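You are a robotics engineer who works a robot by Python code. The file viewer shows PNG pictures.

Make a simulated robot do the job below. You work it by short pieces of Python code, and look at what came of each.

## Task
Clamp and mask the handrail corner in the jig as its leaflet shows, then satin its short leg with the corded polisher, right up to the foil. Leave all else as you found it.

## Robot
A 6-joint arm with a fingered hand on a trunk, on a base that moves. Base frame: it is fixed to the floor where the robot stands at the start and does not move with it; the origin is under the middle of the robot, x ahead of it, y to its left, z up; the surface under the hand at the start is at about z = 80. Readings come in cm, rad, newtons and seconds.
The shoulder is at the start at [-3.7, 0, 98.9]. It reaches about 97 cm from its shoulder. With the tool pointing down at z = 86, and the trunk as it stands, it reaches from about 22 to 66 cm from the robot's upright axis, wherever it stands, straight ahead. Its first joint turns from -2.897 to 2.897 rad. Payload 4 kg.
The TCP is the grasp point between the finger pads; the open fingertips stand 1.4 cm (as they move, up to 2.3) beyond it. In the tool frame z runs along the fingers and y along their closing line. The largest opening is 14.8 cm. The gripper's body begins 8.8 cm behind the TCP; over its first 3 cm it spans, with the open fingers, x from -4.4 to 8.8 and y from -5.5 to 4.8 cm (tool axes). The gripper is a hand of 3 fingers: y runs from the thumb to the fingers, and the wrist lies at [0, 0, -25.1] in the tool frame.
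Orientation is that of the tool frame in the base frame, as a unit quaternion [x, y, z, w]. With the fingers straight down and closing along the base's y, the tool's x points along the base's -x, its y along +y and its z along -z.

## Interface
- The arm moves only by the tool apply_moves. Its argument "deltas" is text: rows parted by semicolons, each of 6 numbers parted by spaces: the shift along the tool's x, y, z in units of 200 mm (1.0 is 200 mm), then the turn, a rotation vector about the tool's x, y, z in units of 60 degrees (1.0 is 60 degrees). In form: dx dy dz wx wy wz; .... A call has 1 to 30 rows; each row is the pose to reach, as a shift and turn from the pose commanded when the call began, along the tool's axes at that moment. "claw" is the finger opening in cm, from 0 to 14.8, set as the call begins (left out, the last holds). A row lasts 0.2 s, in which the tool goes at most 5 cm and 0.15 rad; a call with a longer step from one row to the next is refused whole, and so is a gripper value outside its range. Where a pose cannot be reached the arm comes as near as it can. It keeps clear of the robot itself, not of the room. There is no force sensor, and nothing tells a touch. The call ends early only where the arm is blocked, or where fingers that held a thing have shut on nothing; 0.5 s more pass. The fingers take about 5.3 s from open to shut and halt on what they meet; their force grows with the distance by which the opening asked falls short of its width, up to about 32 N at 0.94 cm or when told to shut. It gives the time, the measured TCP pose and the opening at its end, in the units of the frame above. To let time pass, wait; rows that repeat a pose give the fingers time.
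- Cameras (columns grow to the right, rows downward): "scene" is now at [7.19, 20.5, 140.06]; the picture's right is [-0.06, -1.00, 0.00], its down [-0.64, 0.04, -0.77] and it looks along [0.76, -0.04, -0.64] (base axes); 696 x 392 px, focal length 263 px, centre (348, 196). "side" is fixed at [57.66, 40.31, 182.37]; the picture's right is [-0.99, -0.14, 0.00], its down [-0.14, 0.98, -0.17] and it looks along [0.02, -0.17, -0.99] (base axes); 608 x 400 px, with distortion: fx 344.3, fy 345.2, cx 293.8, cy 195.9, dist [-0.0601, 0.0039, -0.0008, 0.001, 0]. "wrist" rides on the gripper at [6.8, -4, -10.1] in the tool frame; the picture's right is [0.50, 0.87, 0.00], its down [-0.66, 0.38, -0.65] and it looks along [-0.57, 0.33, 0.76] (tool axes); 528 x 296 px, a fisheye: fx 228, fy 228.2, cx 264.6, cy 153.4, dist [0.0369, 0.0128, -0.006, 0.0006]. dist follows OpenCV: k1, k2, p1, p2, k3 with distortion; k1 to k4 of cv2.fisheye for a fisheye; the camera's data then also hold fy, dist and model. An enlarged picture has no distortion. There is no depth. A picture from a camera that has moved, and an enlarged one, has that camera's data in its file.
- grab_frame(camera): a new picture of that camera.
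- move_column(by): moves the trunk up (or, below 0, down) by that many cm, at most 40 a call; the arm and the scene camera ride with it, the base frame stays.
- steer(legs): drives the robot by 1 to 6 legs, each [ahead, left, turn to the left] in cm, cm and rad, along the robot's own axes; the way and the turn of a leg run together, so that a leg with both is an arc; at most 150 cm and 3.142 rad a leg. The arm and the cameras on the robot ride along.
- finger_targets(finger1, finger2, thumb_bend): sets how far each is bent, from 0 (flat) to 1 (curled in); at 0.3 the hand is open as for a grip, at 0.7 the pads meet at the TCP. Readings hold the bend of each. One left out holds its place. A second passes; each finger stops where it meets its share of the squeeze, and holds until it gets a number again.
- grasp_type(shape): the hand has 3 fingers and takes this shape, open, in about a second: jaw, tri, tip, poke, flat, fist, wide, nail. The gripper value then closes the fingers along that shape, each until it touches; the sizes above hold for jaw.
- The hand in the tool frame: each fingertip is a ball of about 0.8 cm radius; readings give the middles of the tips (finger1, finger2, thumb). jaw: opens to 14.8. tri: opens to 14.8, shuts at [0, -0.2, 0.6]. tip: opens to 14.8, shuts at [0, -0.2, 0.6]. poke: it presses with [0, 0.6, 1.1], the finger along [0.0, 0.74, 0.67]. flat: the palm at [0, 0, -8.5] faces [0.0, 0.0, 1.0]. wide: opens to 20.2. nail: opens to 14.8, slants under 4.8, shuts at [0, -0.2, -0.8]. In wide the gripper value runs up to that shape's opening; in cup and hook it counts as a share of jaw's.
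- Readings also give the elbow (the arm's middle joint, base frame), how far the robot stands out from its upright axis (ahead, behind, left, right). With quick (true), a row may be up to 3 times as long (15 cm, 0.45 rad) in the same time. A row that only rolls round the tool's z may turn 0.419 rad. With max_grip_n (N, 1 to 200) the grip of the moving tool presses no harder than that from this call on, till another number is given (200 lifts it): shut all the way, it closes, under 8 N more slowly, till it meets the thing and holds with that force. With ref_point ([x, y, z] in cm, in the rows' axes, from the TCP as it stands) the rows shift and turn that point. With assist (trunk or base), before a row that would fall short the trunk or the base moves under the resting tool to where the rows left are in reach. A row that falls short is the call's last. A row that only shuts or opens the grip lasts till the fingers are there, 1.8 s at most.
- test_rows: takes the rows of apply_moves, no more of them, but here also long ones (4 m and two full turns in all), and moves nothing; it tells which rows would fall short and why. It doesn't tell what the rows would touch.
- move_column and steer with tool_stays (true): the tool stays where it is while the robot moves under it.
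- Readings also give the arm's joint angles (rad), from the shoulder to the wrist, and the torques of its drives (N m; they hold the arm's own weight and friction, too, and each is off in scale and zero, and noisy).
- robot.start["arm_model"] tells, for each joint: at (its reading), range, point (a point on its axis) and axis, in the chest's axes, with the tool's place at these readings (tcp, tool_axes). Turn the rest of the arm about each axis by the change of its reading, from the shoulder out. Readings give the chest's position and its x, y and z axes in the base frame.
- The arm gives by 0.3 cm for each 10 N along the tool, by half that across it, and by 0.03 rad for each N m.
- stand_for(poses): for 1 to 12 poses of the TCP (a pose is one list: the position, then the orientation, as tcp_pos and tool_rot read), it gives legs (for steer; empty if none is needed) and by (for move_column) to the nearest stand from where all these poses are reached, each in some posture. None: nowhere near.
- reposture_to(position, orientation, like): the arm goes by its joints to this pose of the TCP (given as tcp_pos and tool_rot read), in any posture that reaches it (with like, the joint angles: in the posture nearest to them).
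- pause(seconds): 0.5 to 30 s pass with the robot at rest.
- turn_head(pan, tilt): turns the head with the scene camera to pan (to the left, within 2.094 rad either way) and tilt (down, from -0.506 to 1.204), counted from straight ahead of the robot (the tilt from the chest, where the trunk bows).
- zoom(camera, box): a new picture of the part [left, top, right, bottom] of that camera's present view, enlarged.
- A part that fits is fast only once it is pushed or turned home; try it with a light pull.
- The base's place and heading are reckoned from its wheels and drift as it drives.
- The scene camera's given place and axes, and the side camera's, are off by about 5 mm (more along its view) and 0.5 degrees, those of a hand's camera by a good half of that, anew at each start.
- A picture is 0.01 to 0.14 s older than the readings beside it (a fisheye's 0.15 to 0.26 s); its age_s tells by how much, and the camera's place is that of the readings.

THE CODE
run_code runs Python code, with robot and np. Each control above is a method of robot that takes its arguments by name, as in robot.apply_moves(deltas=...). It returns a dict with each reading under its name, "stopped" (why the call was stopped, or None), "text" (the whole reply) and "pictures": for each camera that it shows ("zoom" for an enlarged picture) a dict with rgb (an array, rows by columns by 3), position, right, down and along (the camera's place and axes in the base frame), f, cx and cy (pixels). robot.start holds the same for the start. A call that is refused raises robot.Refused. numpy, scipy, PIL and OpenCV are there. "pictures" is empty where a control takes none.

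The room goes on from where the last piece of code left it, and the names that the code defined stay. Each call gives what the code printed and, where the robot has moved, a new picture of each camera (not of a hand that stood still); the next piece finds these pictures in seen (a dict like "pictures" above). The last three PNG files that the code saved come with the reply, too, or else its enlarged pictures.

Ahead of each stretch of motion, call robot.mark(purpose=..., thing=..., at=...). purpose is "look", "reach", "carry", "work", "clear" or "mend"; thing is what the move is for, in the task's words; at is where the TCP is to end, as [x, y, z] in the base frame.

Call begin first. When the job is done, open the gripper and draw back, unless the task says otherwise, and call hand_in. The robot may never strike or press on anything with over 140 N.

Request:
begin()

```text
The code runs in /workdir/runs/start0.
time_s: 0.0
tcp_pos: [33.08, 9.76, 101.93]
tool_rot: [0.0, 1.0, 0.001, 0.0]
gripper_width: 14.79
shape: jaw
bend: [0.3, 0.3, 0.3]
fingertips: [[7.14, 4.12, 0.62], [-7.11, 4.1, 0.58], [-0.02, -8.19, 0.69]]
joint angles: [-0.309, -0.173, 0.0, 1.925, -0.066, 1.197, -1.243]
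joint torques: [0.22, -13.07, 0.71, -10.61, -0.02, 0.2, -0.05]
elbow: [1.18, -0.74, 136.09]
trunk travel left (down, up): [-13.8, 17.9]
robot x, y, heading: [-0.24, 0.14, -0.0]
stands out: [41.4, 31.7, 33.9, 26.0]
chest position: [-6.59, 0.0, 99.47]
chest axes: [[0.9797, 0.0, -0.2005], [0.0, 1.0, 0.0], [0.2005, 0.0, 0.9797]]
head pan, tilt: [-0.056, 0.698]
at 0 s; pictures: scene, wrist, side
```

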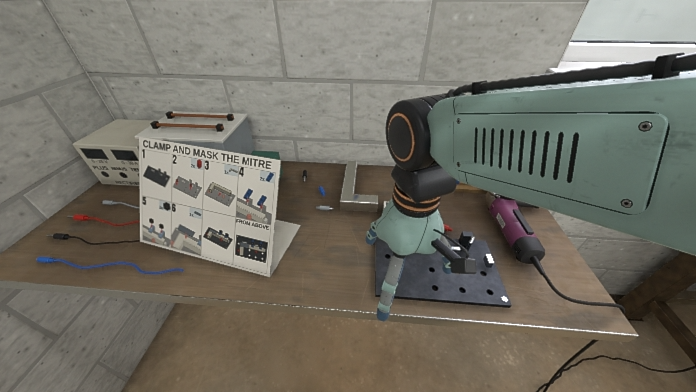

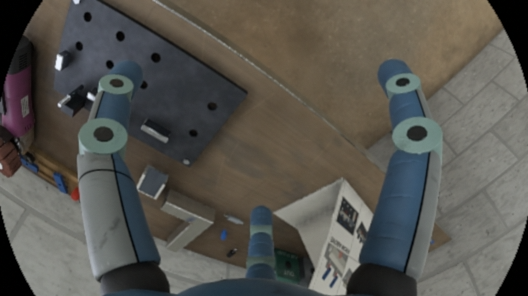

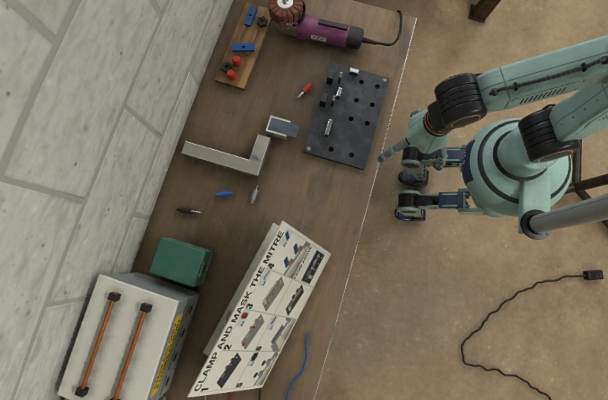

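```python
from PIL import Image
def save(p,n,s=1):
    im=Image.fromarray(p['rgb'] if isinstance(p,dict) else p)
    if s!=1: im=im.resize((int(im.width*s),int(im.height*s)),Image.LANCZOS)
    im.save(n)
def zm(cam,box,n=None,s=1):
    r=robot.zoom(camera=cam,box=box)
    p=r['pictures']['zoom']
    if n: save(p,n,s)
    return p
p=zm('scene',[130,130,290,285],'a.png')
print(p['rgb'].shape,{k:v for k,v in p.items() if k!='rgb'})
print(robot.start.keys())
print(robot.start['arm_model'])
p=zm('side',[200,0,420,180],'b.png')
print({k:v for k,v in p.items() if k!='rgb'})
```

```text
(392, 696, 3) {'position': array([  7.19,  20.5 , 140.06]), 'right': array([-0.0562, -0.9984,  0.    ]), 'down': array([-0.6423,  0.0361, -0.7656]), 'along': array([ 0.7644, -0.043 , -0.6433]), 'f': 666.2, 'cx': 697.0, 'cy': 166.9, 'age_s': 0.103}
dict_keys(['stopped', 'text', 'time_s', 'tcp_pos', 'tool_rot', 'gripper_width', 'shape', 'bend', 'fingertips', 'joint angles', 'joint torques', 'elbow', 'trunk travel left (down, up)', 'robot x, y, heading', 'stands out', 'chest position', 'chest axes', 'head pan, tilt', 'pictures', 'arm_model'])
{'at': [-0.30962, -0.17331, 0.0, 1.92562, -0.0658, 1.19747, -1.24302], 'range': [[-2.86234, 2.86234], [-1.46608, 2.05949], [0.0, 0.0], [0.03491, 2.56563], [-2.86234, 2.86234], [-2.00713, 2.00713], [-3.00197, 3.00197]], 'point': [[3.0, 0.0, -16.75], [3.0, 0.0, 0.0], [1.15, -0.59, 11.06], [0.42, -0.83, 37.53], [11.43, 2.7, 39.28], [33.45, 9.74, 35.04], [34.85, 9.74, 28.18]], 'axis': [[0.0, 0.0, -1.0], [-0.3047, 0.9525, 0.0], [0.0, 0.0, 0.0], [-0.3047, 0.9525, 0.0], [0.9368, 0.2997, -0.1805], [-0.3153, 0.9468, -0.0646], [0.2006, 0.0, -0.9797]], 'slides': [False, False, False, False, False, False, False], 'tcp': [38.47, 9.74, 10.48], 'tool_axes': [[-0.9797, 0.0, -0.2006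], [0.0, 1.0, 0.0], [0.2006, 0.0, -0.9797]]}
{'position': array([ 57.66,  40.31, 182.37]), 'right': array([-0.9899, -0.1414,  0.    ]), 'down': array([-0.1394,  0.9759, -0.168 ]), 'along': array([ 0.0238, -0.1663, -0.9858]), 'f': 740.1, 'cx': 268.2, 'cy': 430.9, 'age_s': 0.083}
at 0 s; pictures: a.png, b.png
```

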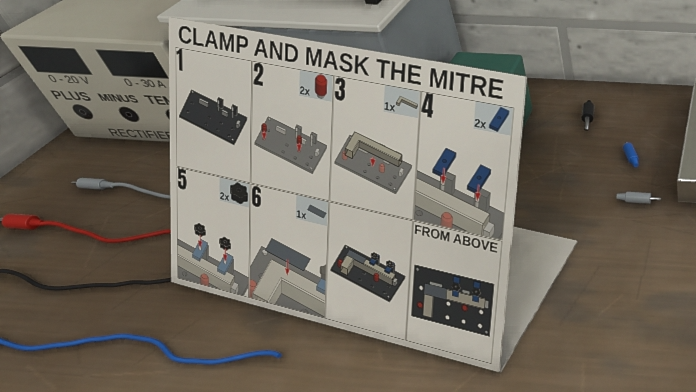

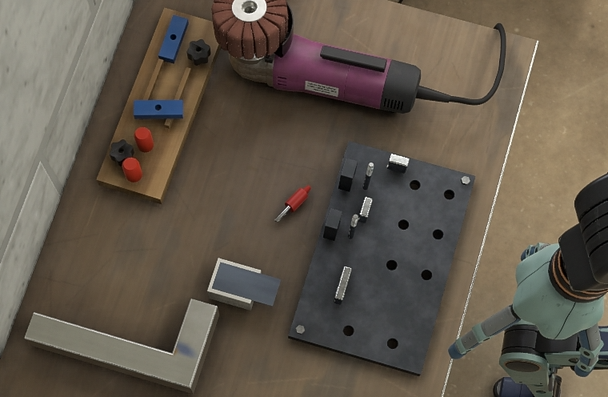

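```python
def zgrid(cam,boxes,n,cols=2,s=1):
    ims=[zm(cam,b)['rgb'] for b in boxes]
    h,w=ims[0].shape[:2]
    rows=(len(ims)+cols-1)//cols
    G=np.zeros((rows*h,cols*w,3),np.uint8)
    for i,im in enumerate(ims):
        G[(i//cols)*h:(i//cols)*h+im.shape[0],(i%cols)*w:(i%cols)*w+im.shape[1]]=im[:h,:w]
    save(G,n,s)
p=zm('scene',[138,146,208,200],'a.png',2); print(p['f'],p['rgb'].shape)
p=zm('scene',[202,155,282,225],'b.png',2)
p=zm('scene',[198,212,276,276],'c.png',2)
```

```text
1912.4 (392, 696, 3)
at 0 s; pictures: a.png, b.png, c.png
```

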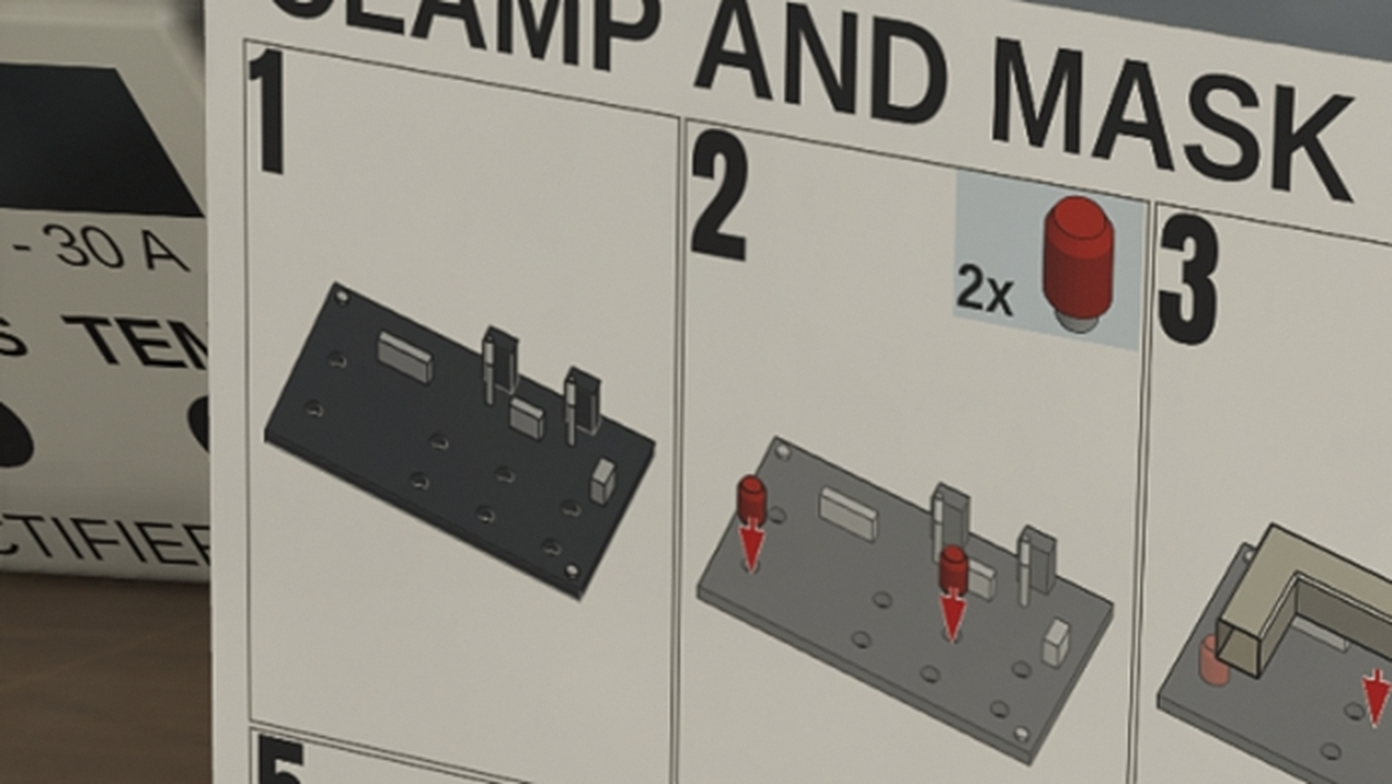

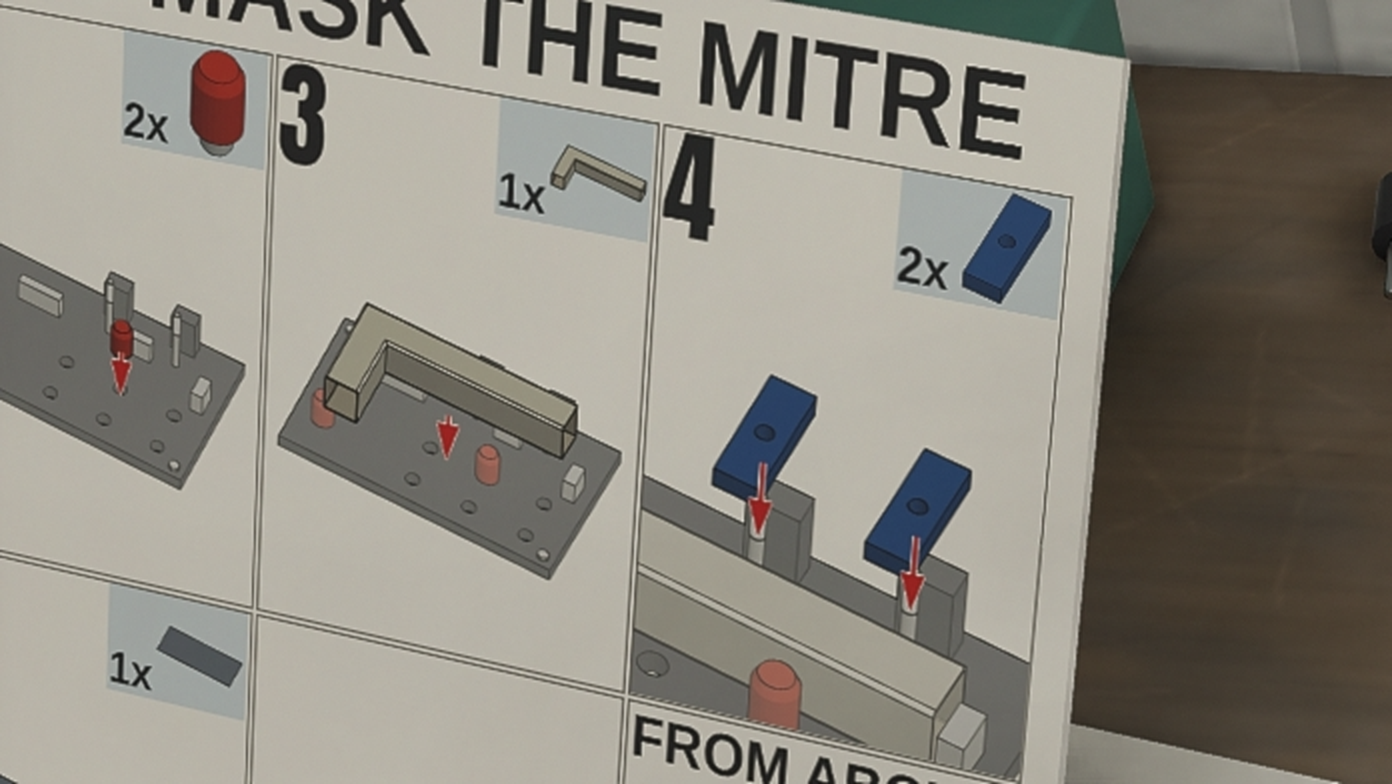

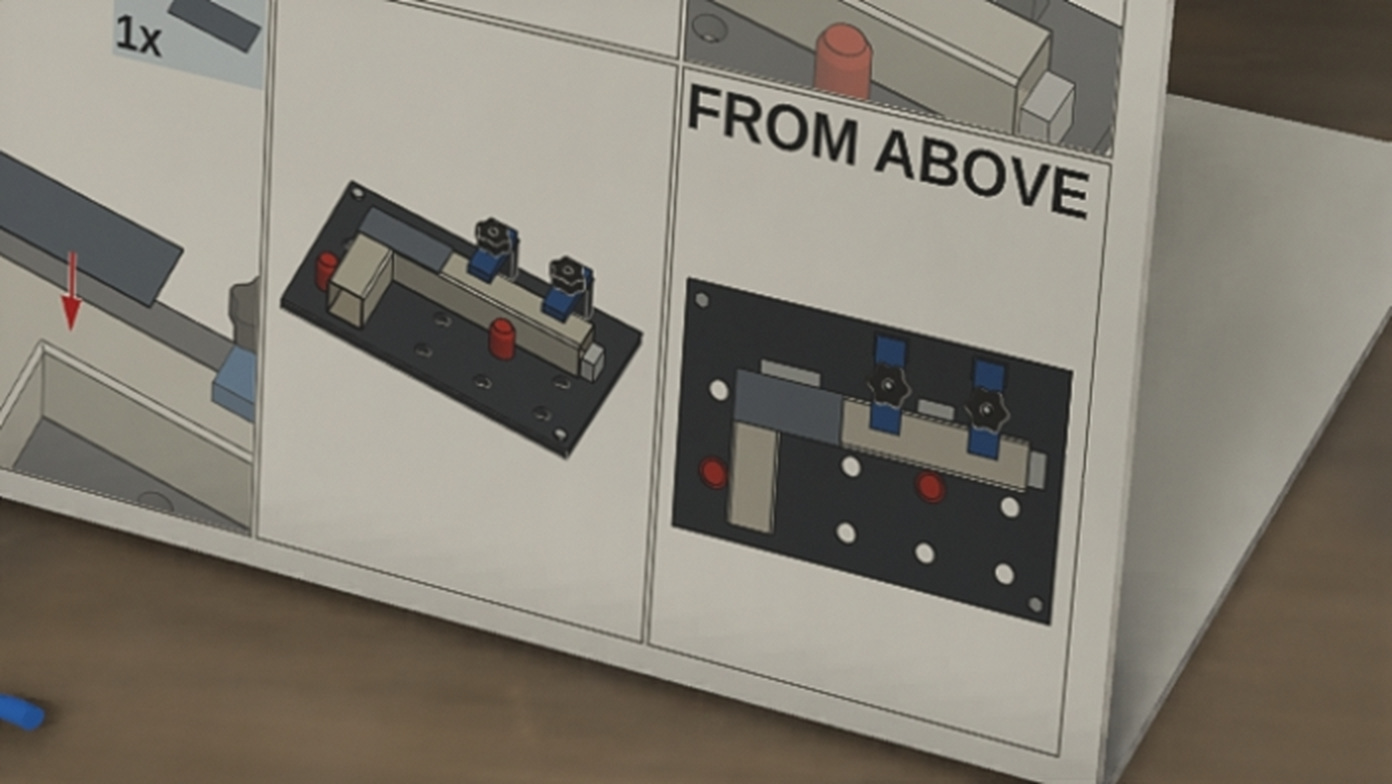

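```python
p=zm('scene',[136,192,208,256],'a.png',2)
p=zm('side',[262,0,372,62],'b.png',2)
p=zm('side',[205,0,285,92],'c.png',2)
```

```text
at 0 s; pictures: a.png, b.png, c.png
```

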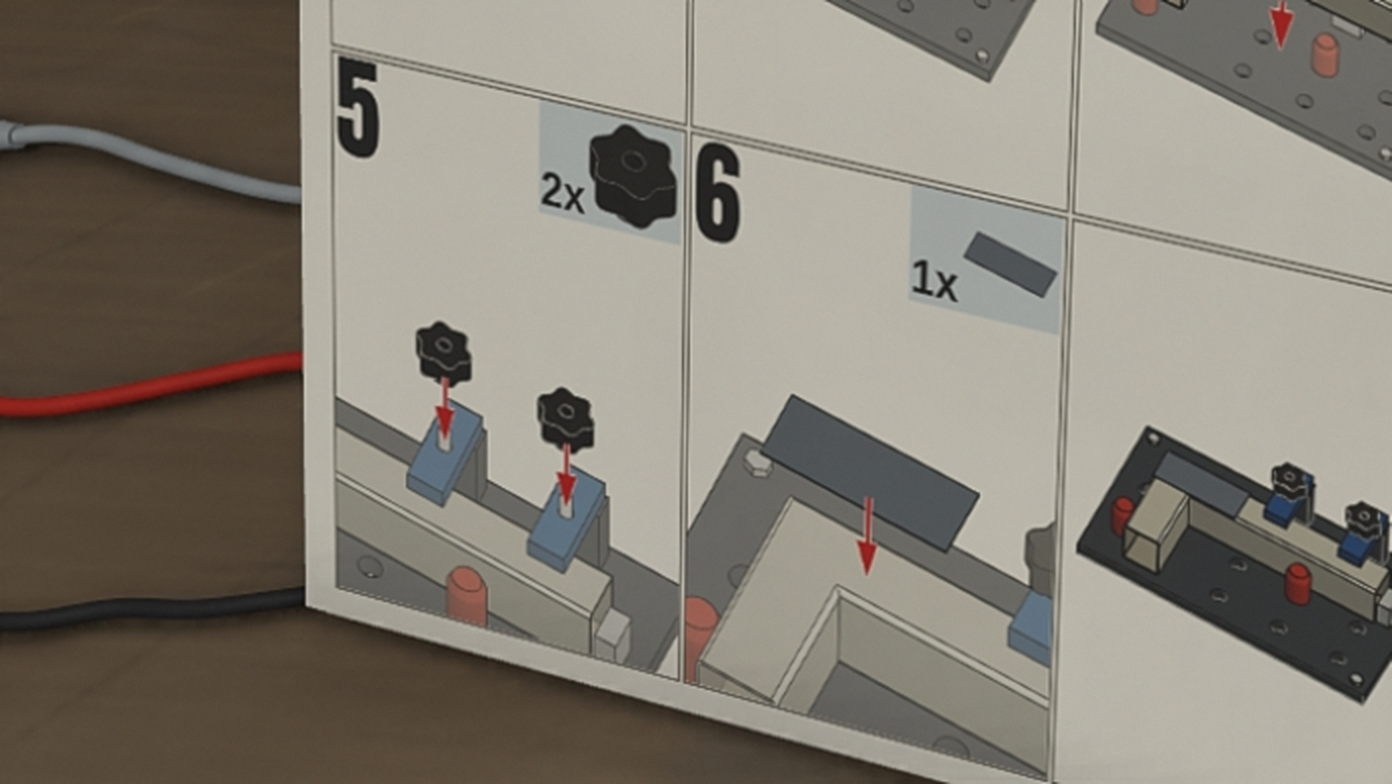

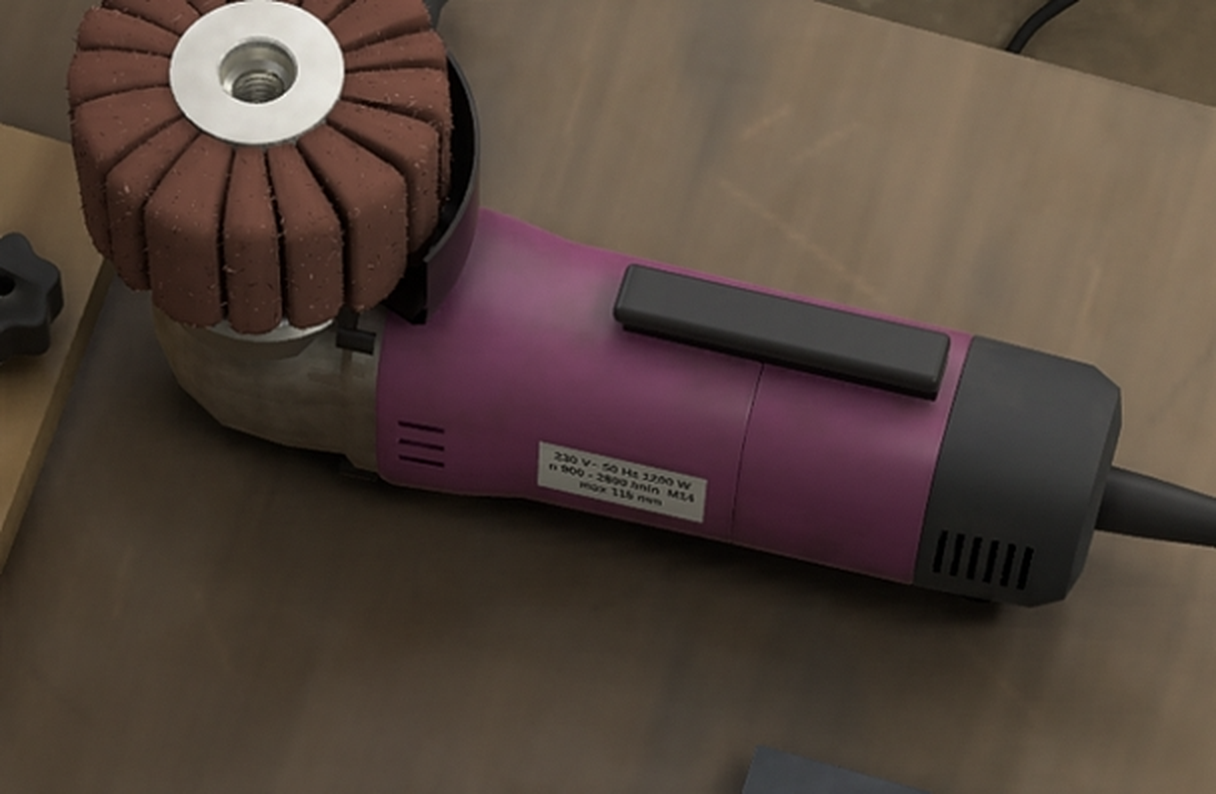

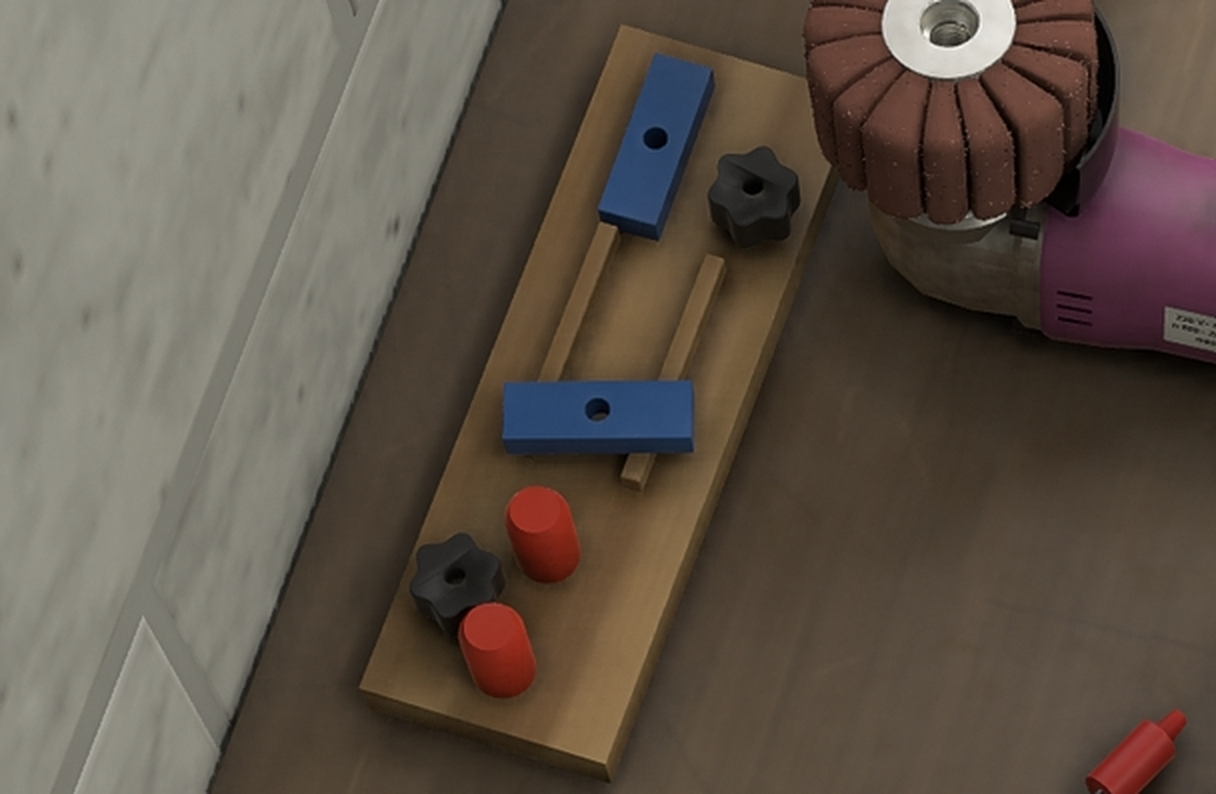

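```python
p=zm('side',[290,58,400,175],'a.png',2)
p=zm('side',[175,105,305,185],'b.png',2)
p=zm('scene',[440,170,640,320],'c.png',2)
```

```text
at 0 s; pictures: a.png, b.png, c.png
```

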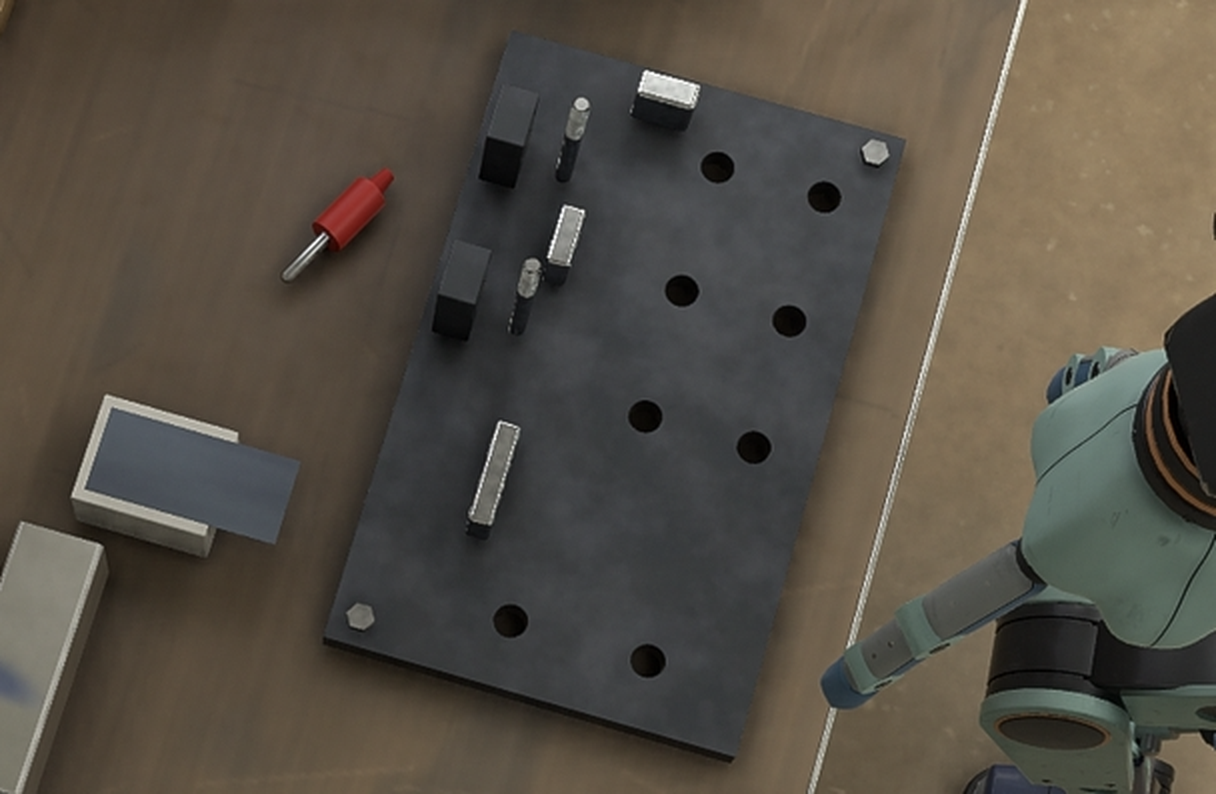

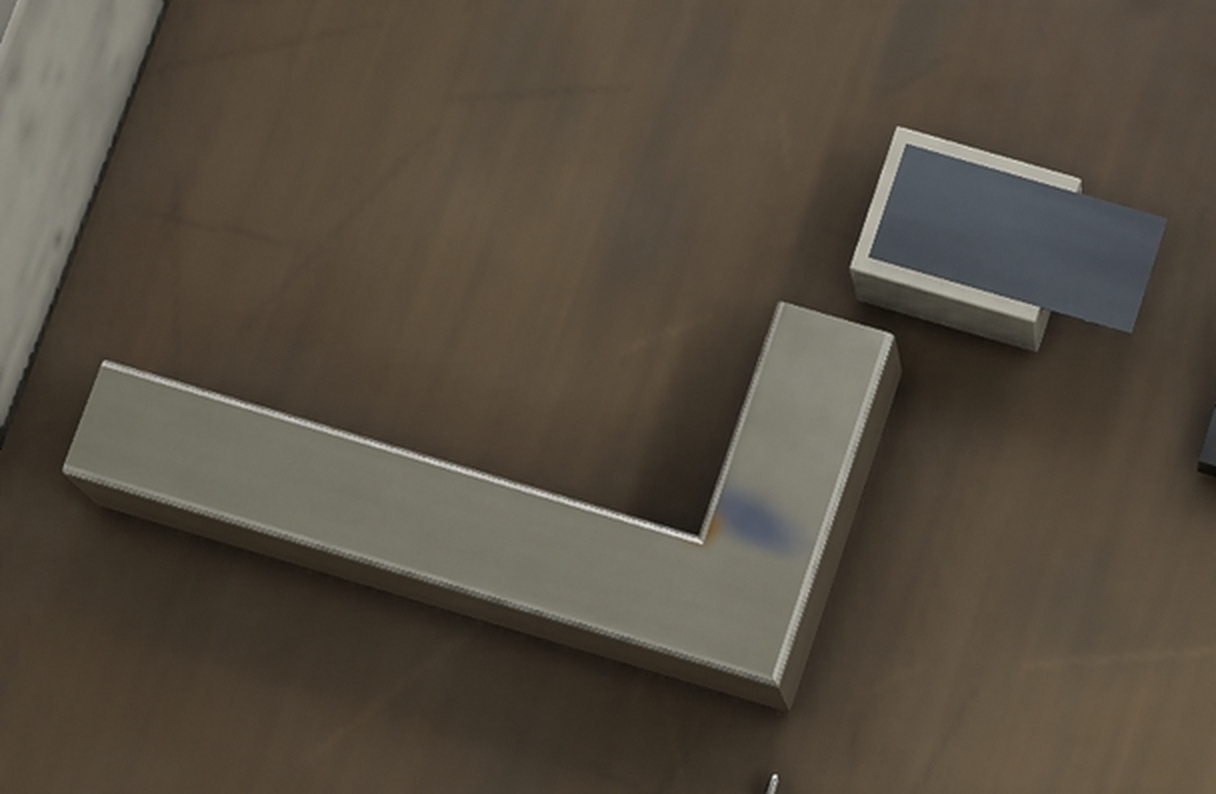

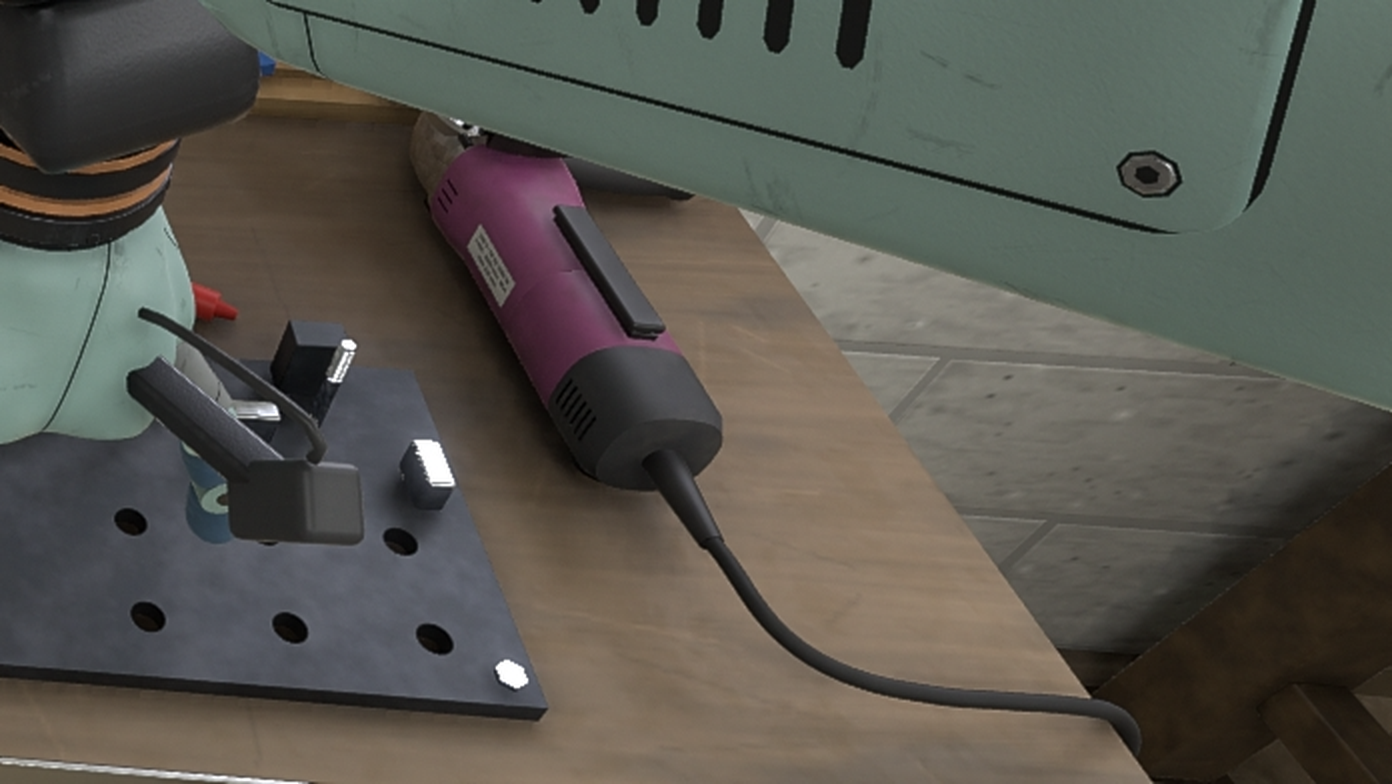

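```python
p=zm('side',[440,240,608,400],'a.png',2)
p=zm('scene',[500,270,696,392],'b.png',2)
p=zm('side',[340,0,520,110],'c.png',2)
```

```text
at 0 s; pictures: a.png, b.png, c.png
```

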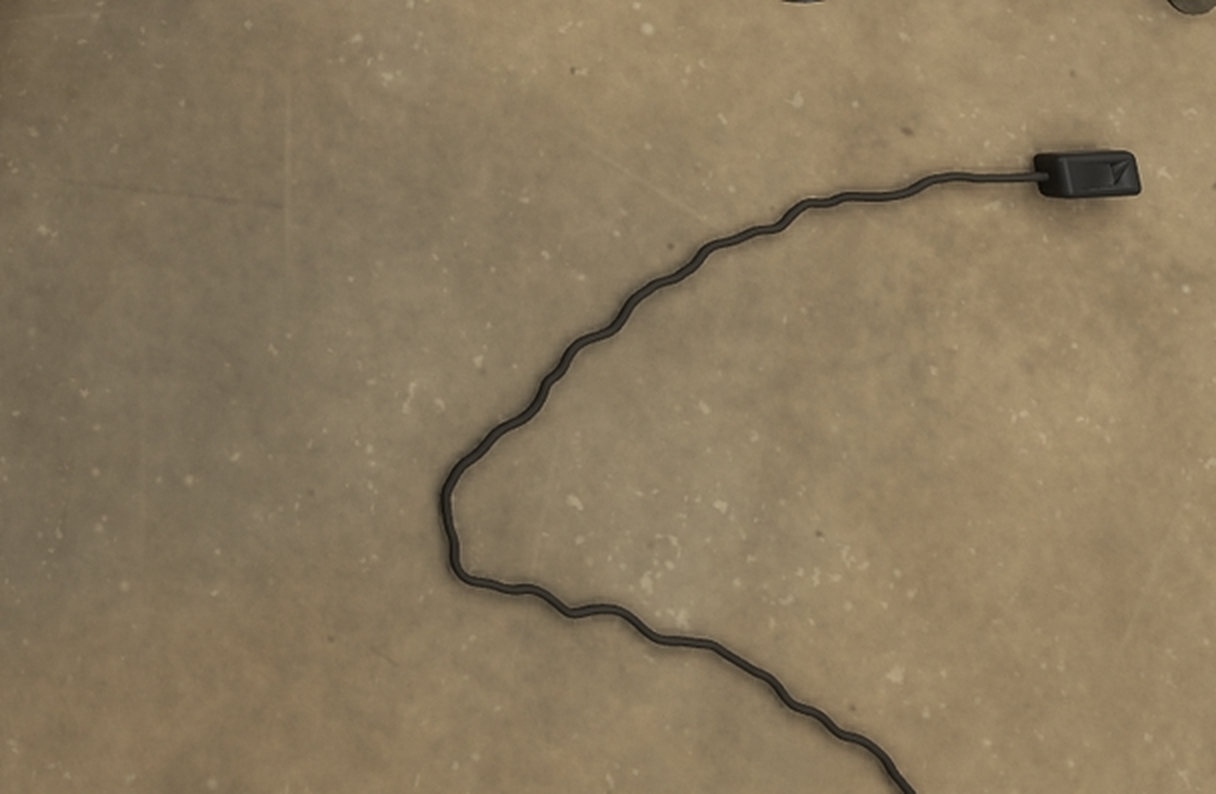

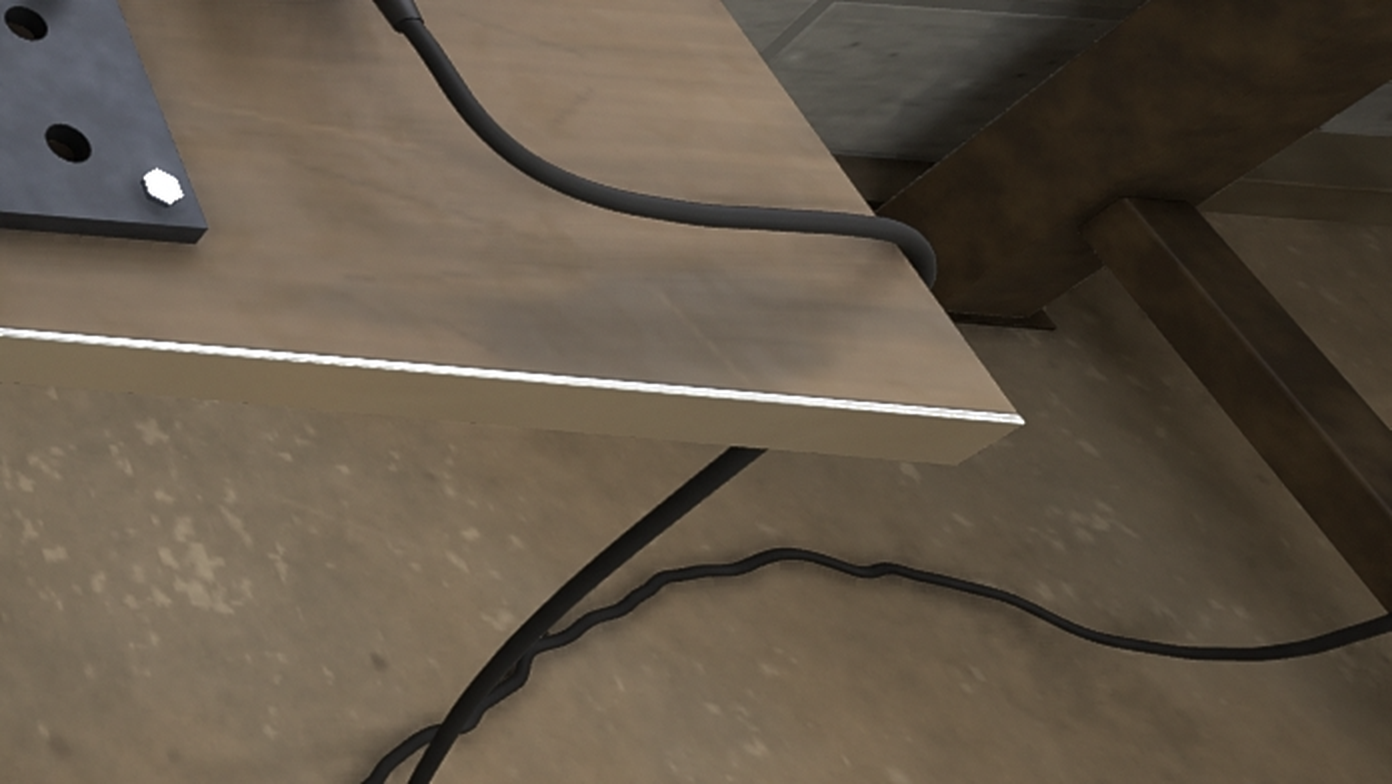

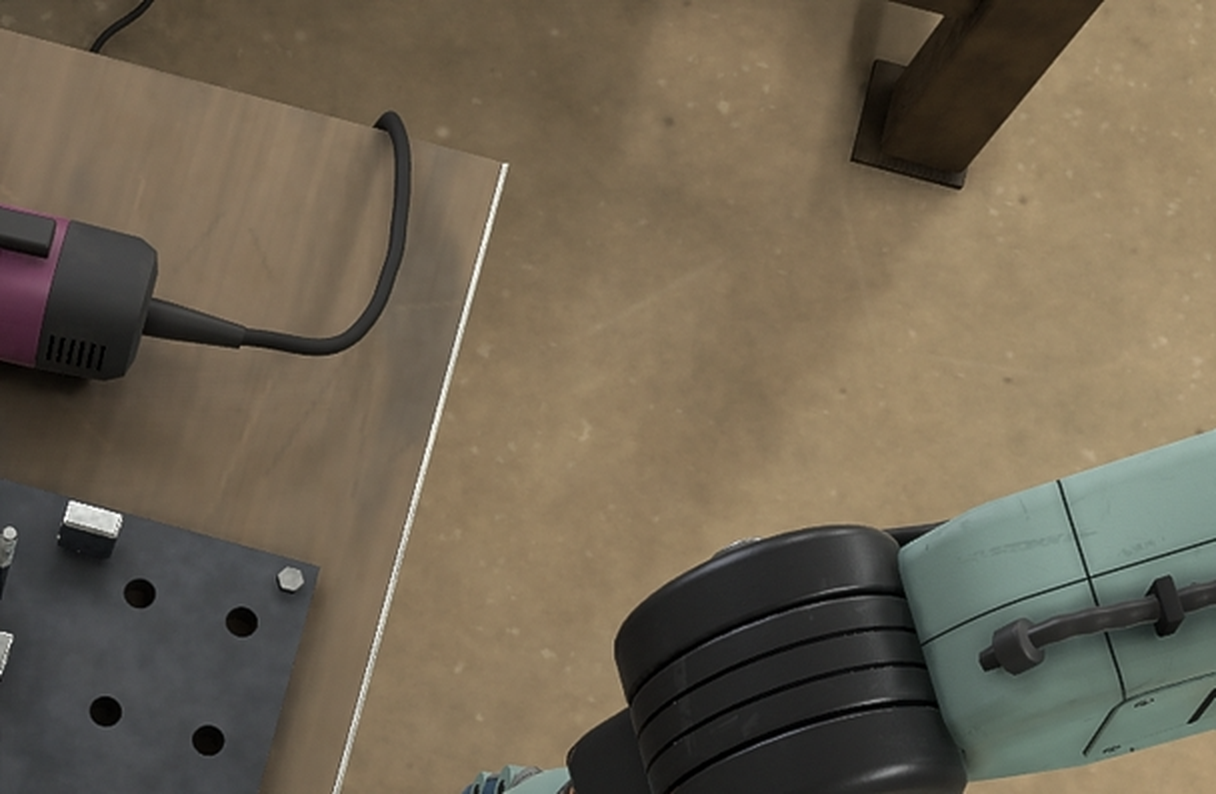

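```python
import cv2
from scipy.spatial.transform import Rotation as Ro
from scipy.optimize import least_squares
np.set_printoptions(precision=2,suppress=True,linewidth=150)
A=np.array
def unit(v): v=A(v,float); return v/np.linalg.norm(v)
def ray(p,uv,s=2):
    u,v=uv[0]/s,uv[1]/s
    d=A(p['right'])*(u-p['cx'])/p['f']+A(p['down'])*(v-p['cy'])/p['f']+A(p['along'])
    return A(p['position'],float),unit(d)
def onz(p,uv,z,s=2):
    o,d=ray(p,uv,s); return o+d*(z-o[2])/d[2]
def proj(p,X,s=2):
    X=A(X,float)-A(p['position'])
    z=X@A(p['along'])
    return np.stack([(X@A(p['right'])/z*p['f']+p['cx'])*s,(X@A(p['down'])/z*p['f']+p['cy'])*s],-1)
def tri(*rays):
    M=np.zeros((3,3));b=np.zeros(3)
    for o,d in rays:
        P=np.eye(3)-np.outer(d,d);M+=P;b+=P@o
    X=np.linalg.solve(M,b)
    return X,[round(float(np.linalg.norm(np.cross(X-o,d))),2) for o,d in rays]
P={}
P['jig_side']=zm('side',[290,58,400,175])
P['jig_scene']=zm('scene',[370,220,520,315],'a.png',2)
P['jig_wrist']=zm('wrist',[40,0,260,170],'b.png',2)
P['cor_scene']=zm('scene',[325,152,400,220],'c.png',2)
P['cor_side']=zm('side',[175,105,305,185])
P['tray_side']=zm('side',[205,0,285,92])
P['pol_side']=zm('side',[262,0,372,62])
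P['pol_scene']=zm('scene',[440,170,640,320])
print({k:v for k,v in P['jig_wrist'].items() if k!='rgb'})
print({k:v for k,v in robot.start['pictures']['wrist'].items() if k!='rgb'})
```

```text
{'position': array([ 26.31,   5.89, 112.14]), 'right': array([-0.5 ,  0.87, -0.  ]), 'down': array([0.66, 0.38, 0.65]), 'along': array([ 0.57,  0.33, -0.76]), 'f': 234.9, 'cx': 503.6, 'cy': 503.6, 'age_s': 0.172}
{'position': array([ 26.31,   5.89, 112.14]), 'right': array([-0.5 ,  0.87, -0.  ]), 'down': array([0.66, 0.38, 0.65]), 'along': array([ 0.57,  0.33, -0.76]), 'f': 228.0, 'cx': 264.6, 'cy': 153.4, 'fy': 228.2, 'dist': array([ 0.04,  0.01, -0.01,  0.  ]), 'model': 'fisheye', 'age_s': 0.172}
at 0 s; pictures: a.png, b.png, c.png
```

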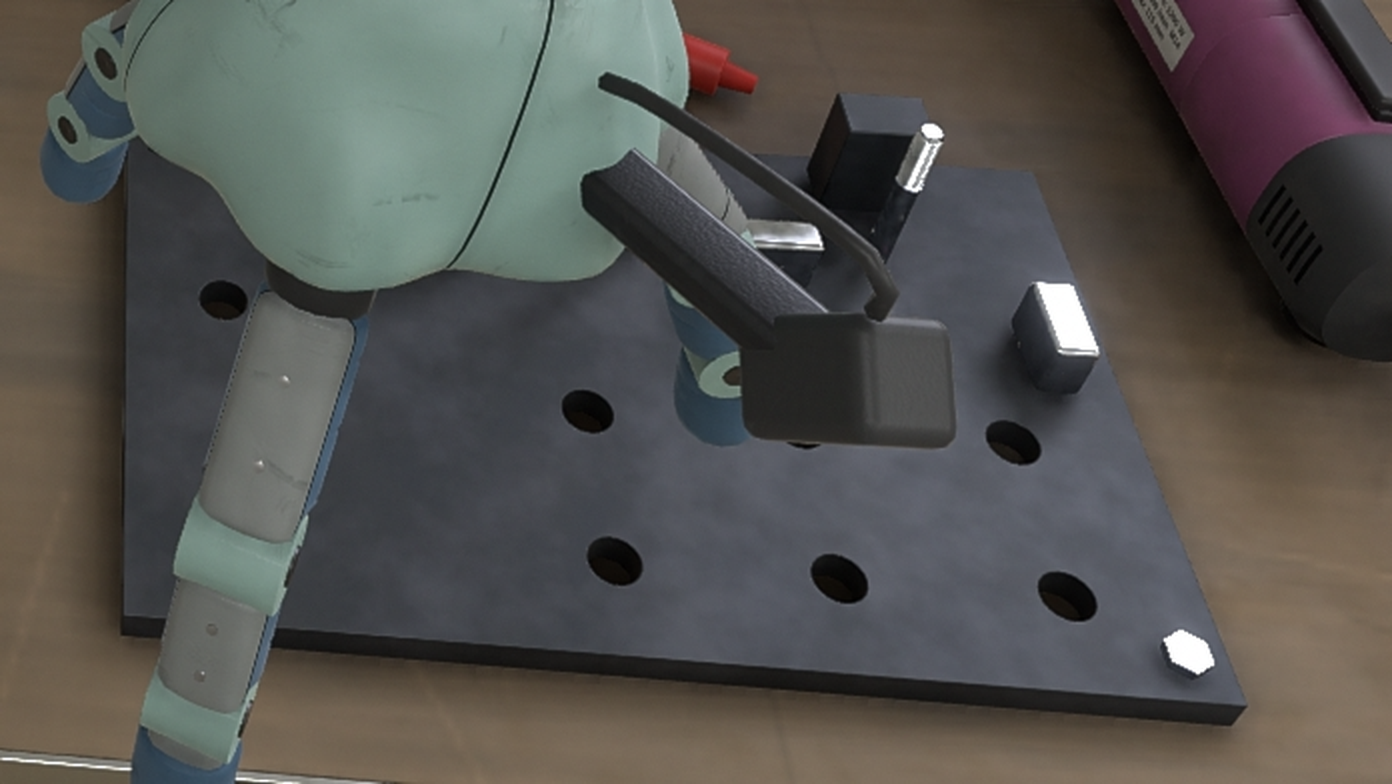

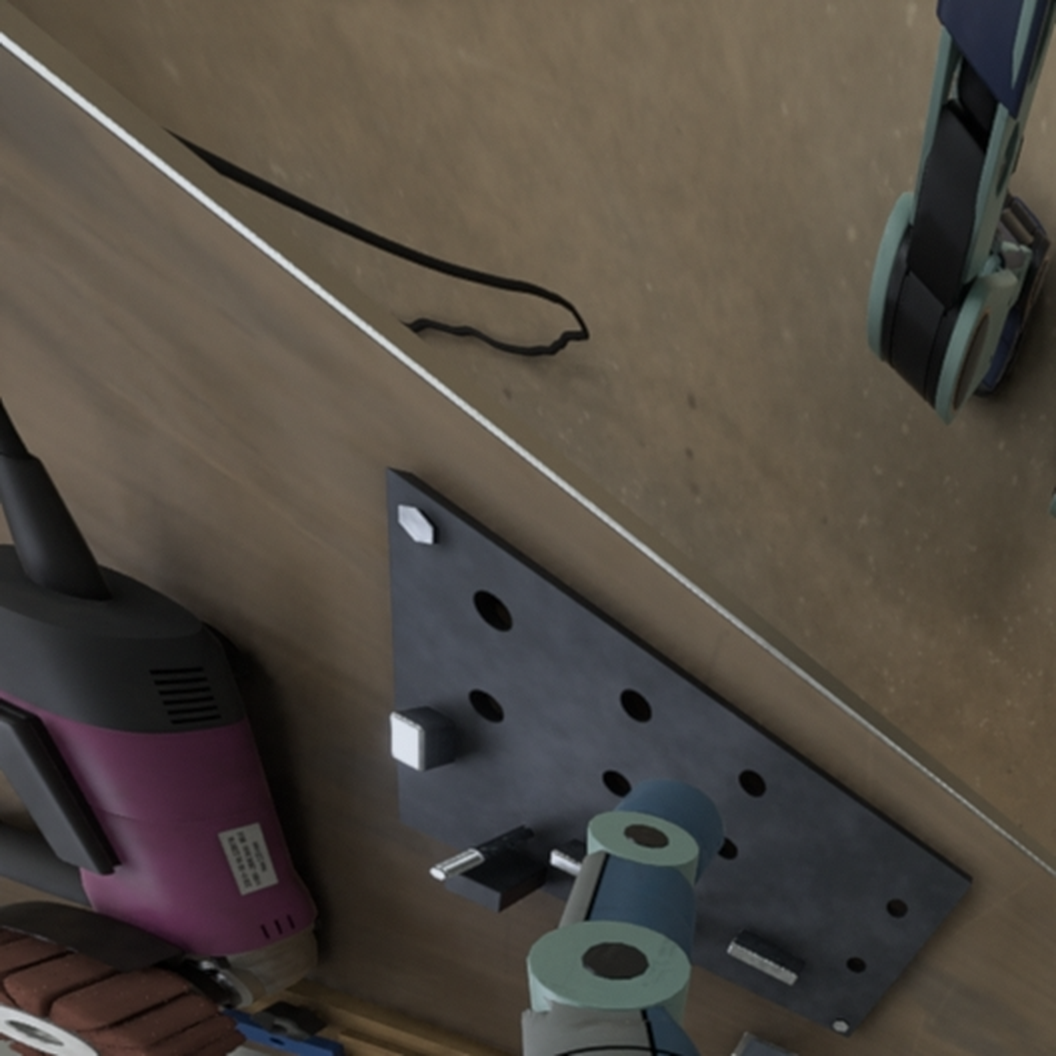

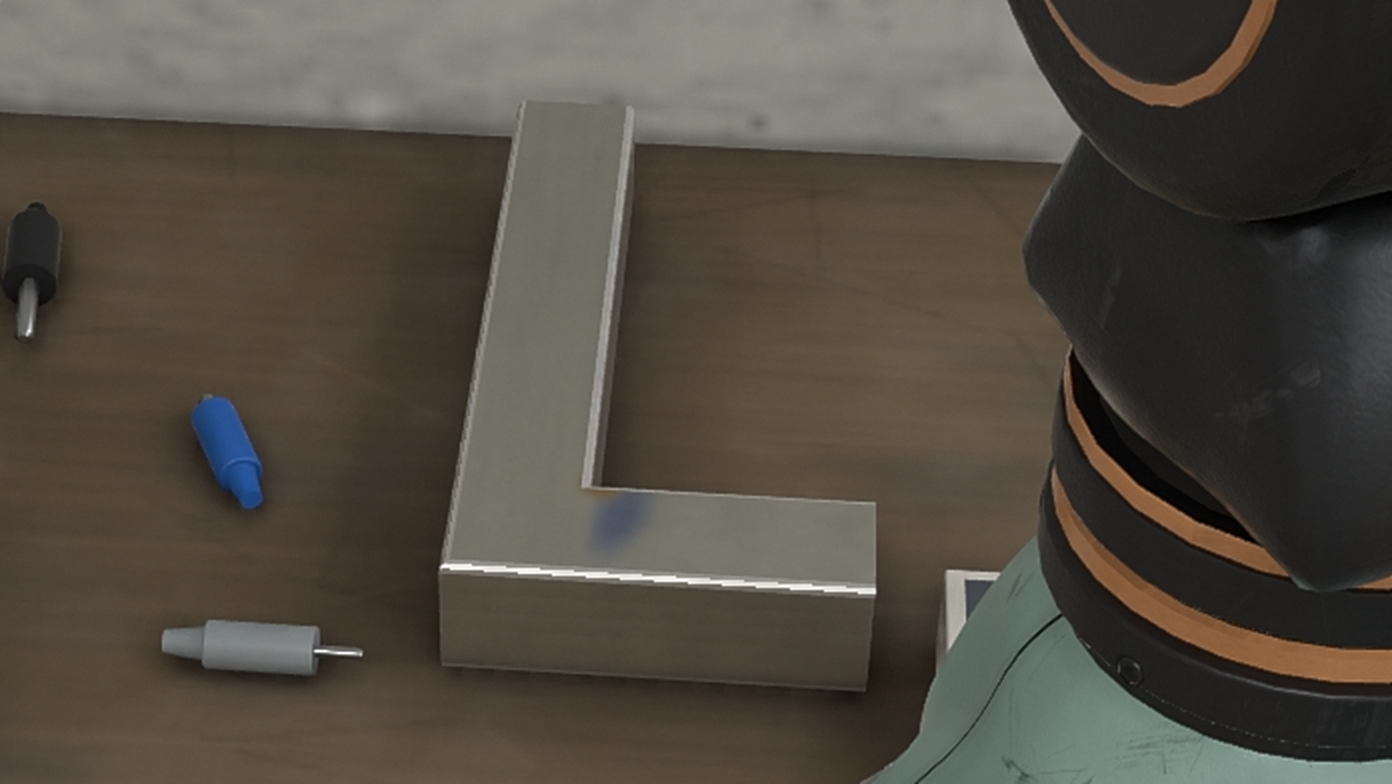

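```python
def darkc(p,uv,r=22,s=2):
    g=p['rgb'].astype(float)[...,2]
    u,v=int(uv[0]/s),int(uv[1]/s); r=int(r)
    sub=g[max(v-r,0):v+r+1,max(u-r,0):u+r+1]
    c=np.median(g[v-1:v+2,u-1:u+2]); bg=np.percentile(sub,60)
    m=(sub<(c+bg)/2).astype(np.uint8)
    n,l=cv2.connectedComponents(m)
    k=l[v-max(v-r,0),u-max(u-r,0)]
    yy,xx=np.nonzero(l==k)
    return A([(xx.mean()+max(u-r,0)+.5)*s,(yy.mean()+max(v-r,0)+.5)*s])
obs={ # side, scene, wrist
'h1r':((717,167),(1013,442),(486,705)),
'h2r':((824,197),(1067,596),(493,610)),
'h1m':((681,290),None,(616,783)),
'h2m':((789,321),(839,578),(636,705)),
'h1l':((645,416),(587,411),None),
'h2l':((754,447),(614,561),(752,783)),
'hA':((510,620),(223,299),(856,964)),
'hB':((648,661),None,(897,908)),
}
names=['jig_side','jig_scene','jig_wrist']
O={}
for k,v in obs.items():
    O[k]=[None if uv is None else darkc(P[n],uv) for n,uv in zip(names,v)]
O['h1m'][2]=None
O['cFR']=[(906,139),(1246,706),(387,467)]
O['cFL']=[(735,757),(123,616),(971,882)]
O['cBR']=[(512,32),(1032,171),None]
O['cBL']=[(323,637),None,(849,1036)]
O['boltF']=[(875,151),(1189,652),(415,523)]
O['boltB']=[(360,616),None,(841,1027)]
O['studR']=[(582,104),(932,131),(437,873)]
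for k,v in O.items():
    rs=[ray(P[n],uv) for n,uv in zip(names,v) if uv is not None]
    print(k,*tri(*rs),[None if uv is None else onz(P[n],uv,81.2)[:2] for n,uv in zip(names,v)])
for n in names: print(n,[list(np.round(P[n][k],4)) for k in ('position','right','down','along')])
```

```text
h1r [ 43.95 -16.02  82.07] [0.35, 0.25, 0.46] [array([ 43.92, -16.11]), array([ 44.2 , -16.48]), array([ 44.79, -17.22])]
h2r [ 38.88 -15.26  82.05] [0.36, 0.28, 0.47] [array([ 38.79, -15.32]), array([ 39.03, -15.72]), array([ 39.58, -16.38])]
h1m [ 80.06 128.15 360.06] [0.0] [array([44.91, -9.7 ]), None, None]
h2m [39.89 -9.04 81.85] [0.4, 0.26, 0.56] [array([39.78, -8.91]), array([39.95, -9.27]), array([40.57, -9.93])]
h1l [45.92 -3.37 81.35] [0.13, 0.13] [array([45.9, -3.3]), array([46.05, -3.57]), None]
h2l [40.91 -2.79 81.61] [0.45, 0.24, 0.63] [array([40.76, -2.49]), array([40.89, -2.82]), array([41.53, -3.49])]
hA [51.06  6.98 81.36] [0.44, 0.26, 0.69] [array([50.87,  7.35]), array([50.95,  7.17]), array([51.7 ,  6.42])]
hB [44.72  7.88 81.51] [0.59, 0.59] [array([44.45,  8.34]), None, array([45.25,  7.39])]
cFR [ 35.4  -18.64  82.08] [0.29, 0.3, 0.43] [array([ 35.26, -18.82]), array([ 35.49, -19.18]), array([ 36.01, -19.82])]
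cFL [40.33 11.76 80.79] [0.51, 0.22, 0.71] [array([40.05, 12.24]), array([39.98, 12.02]), array([40.64, 11.16])]
cBR [ 54.4  -21.51  81.69] [0.14, 0.14] [array([ 54.4 , -21.64]), array([ 54.84, -22.04]), None]
cBL [59.4   8.82 81.28] [0.52, 0.52] [array([59.23,  9.3 ]), None, array([59.81,  8.37])]
boltF [ 36.83 -17.65  82.42] [0.32, 0.27, 0.43] [array([ 36.66, -18.  ]), array([ 37.15, -18.4 ]), array([ 37.59, -19.13])]
boltB [57.86  7.82 82.03] [0.53, 0.53] [array([57.7 ,  8.08]), None, array([59.07,  7.39])]
studR [ 51.04 -14.67  88.27] [0.32, 0.14, 0.42] [array([ 50.66, -18.43]), array([ 56.84, -19.32]), array([ 58.68, -21.48])]
jig_side [[np.float64(57.66), np.float64(40.31), np.float64(182.37)], [np.float64(-0.9899), np.float64(-0.1414), np.float64(0.0)], [np.float64(-0.1394), np.float64(0.9759), np.float64(-0.168)], [np.float64(0.0238), np.float64(-0.1663), np.float64(-0.9858)]]
jig_scene [[np.float64(7.19), np.float64(20.5), np.float64(140.06)], [np.float64(-0.0562), np.float64(-0.9984), np.float64(0.0)], [np.float64(-0.6423), np.float64(0.0361), np.float64(-0.7656)], [np.float64(0.7644), np.float64(-0.043), np.float64(-0.6433)]]
jig_wrist [[np.float64(26.31), np.float64(5.89), np.float64(112.14)], [np.float64(-0.4992), np.float64(0.8665), np.float64(-0.0008)], [np.float64(0.6552), np.float64(0.378), np.float64(0.6541)], [np.float64(0.5671), np.float64(0.326), np.float64(-0.7564)]]
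at 0 s; pictures: none, as the robot has not moved
```

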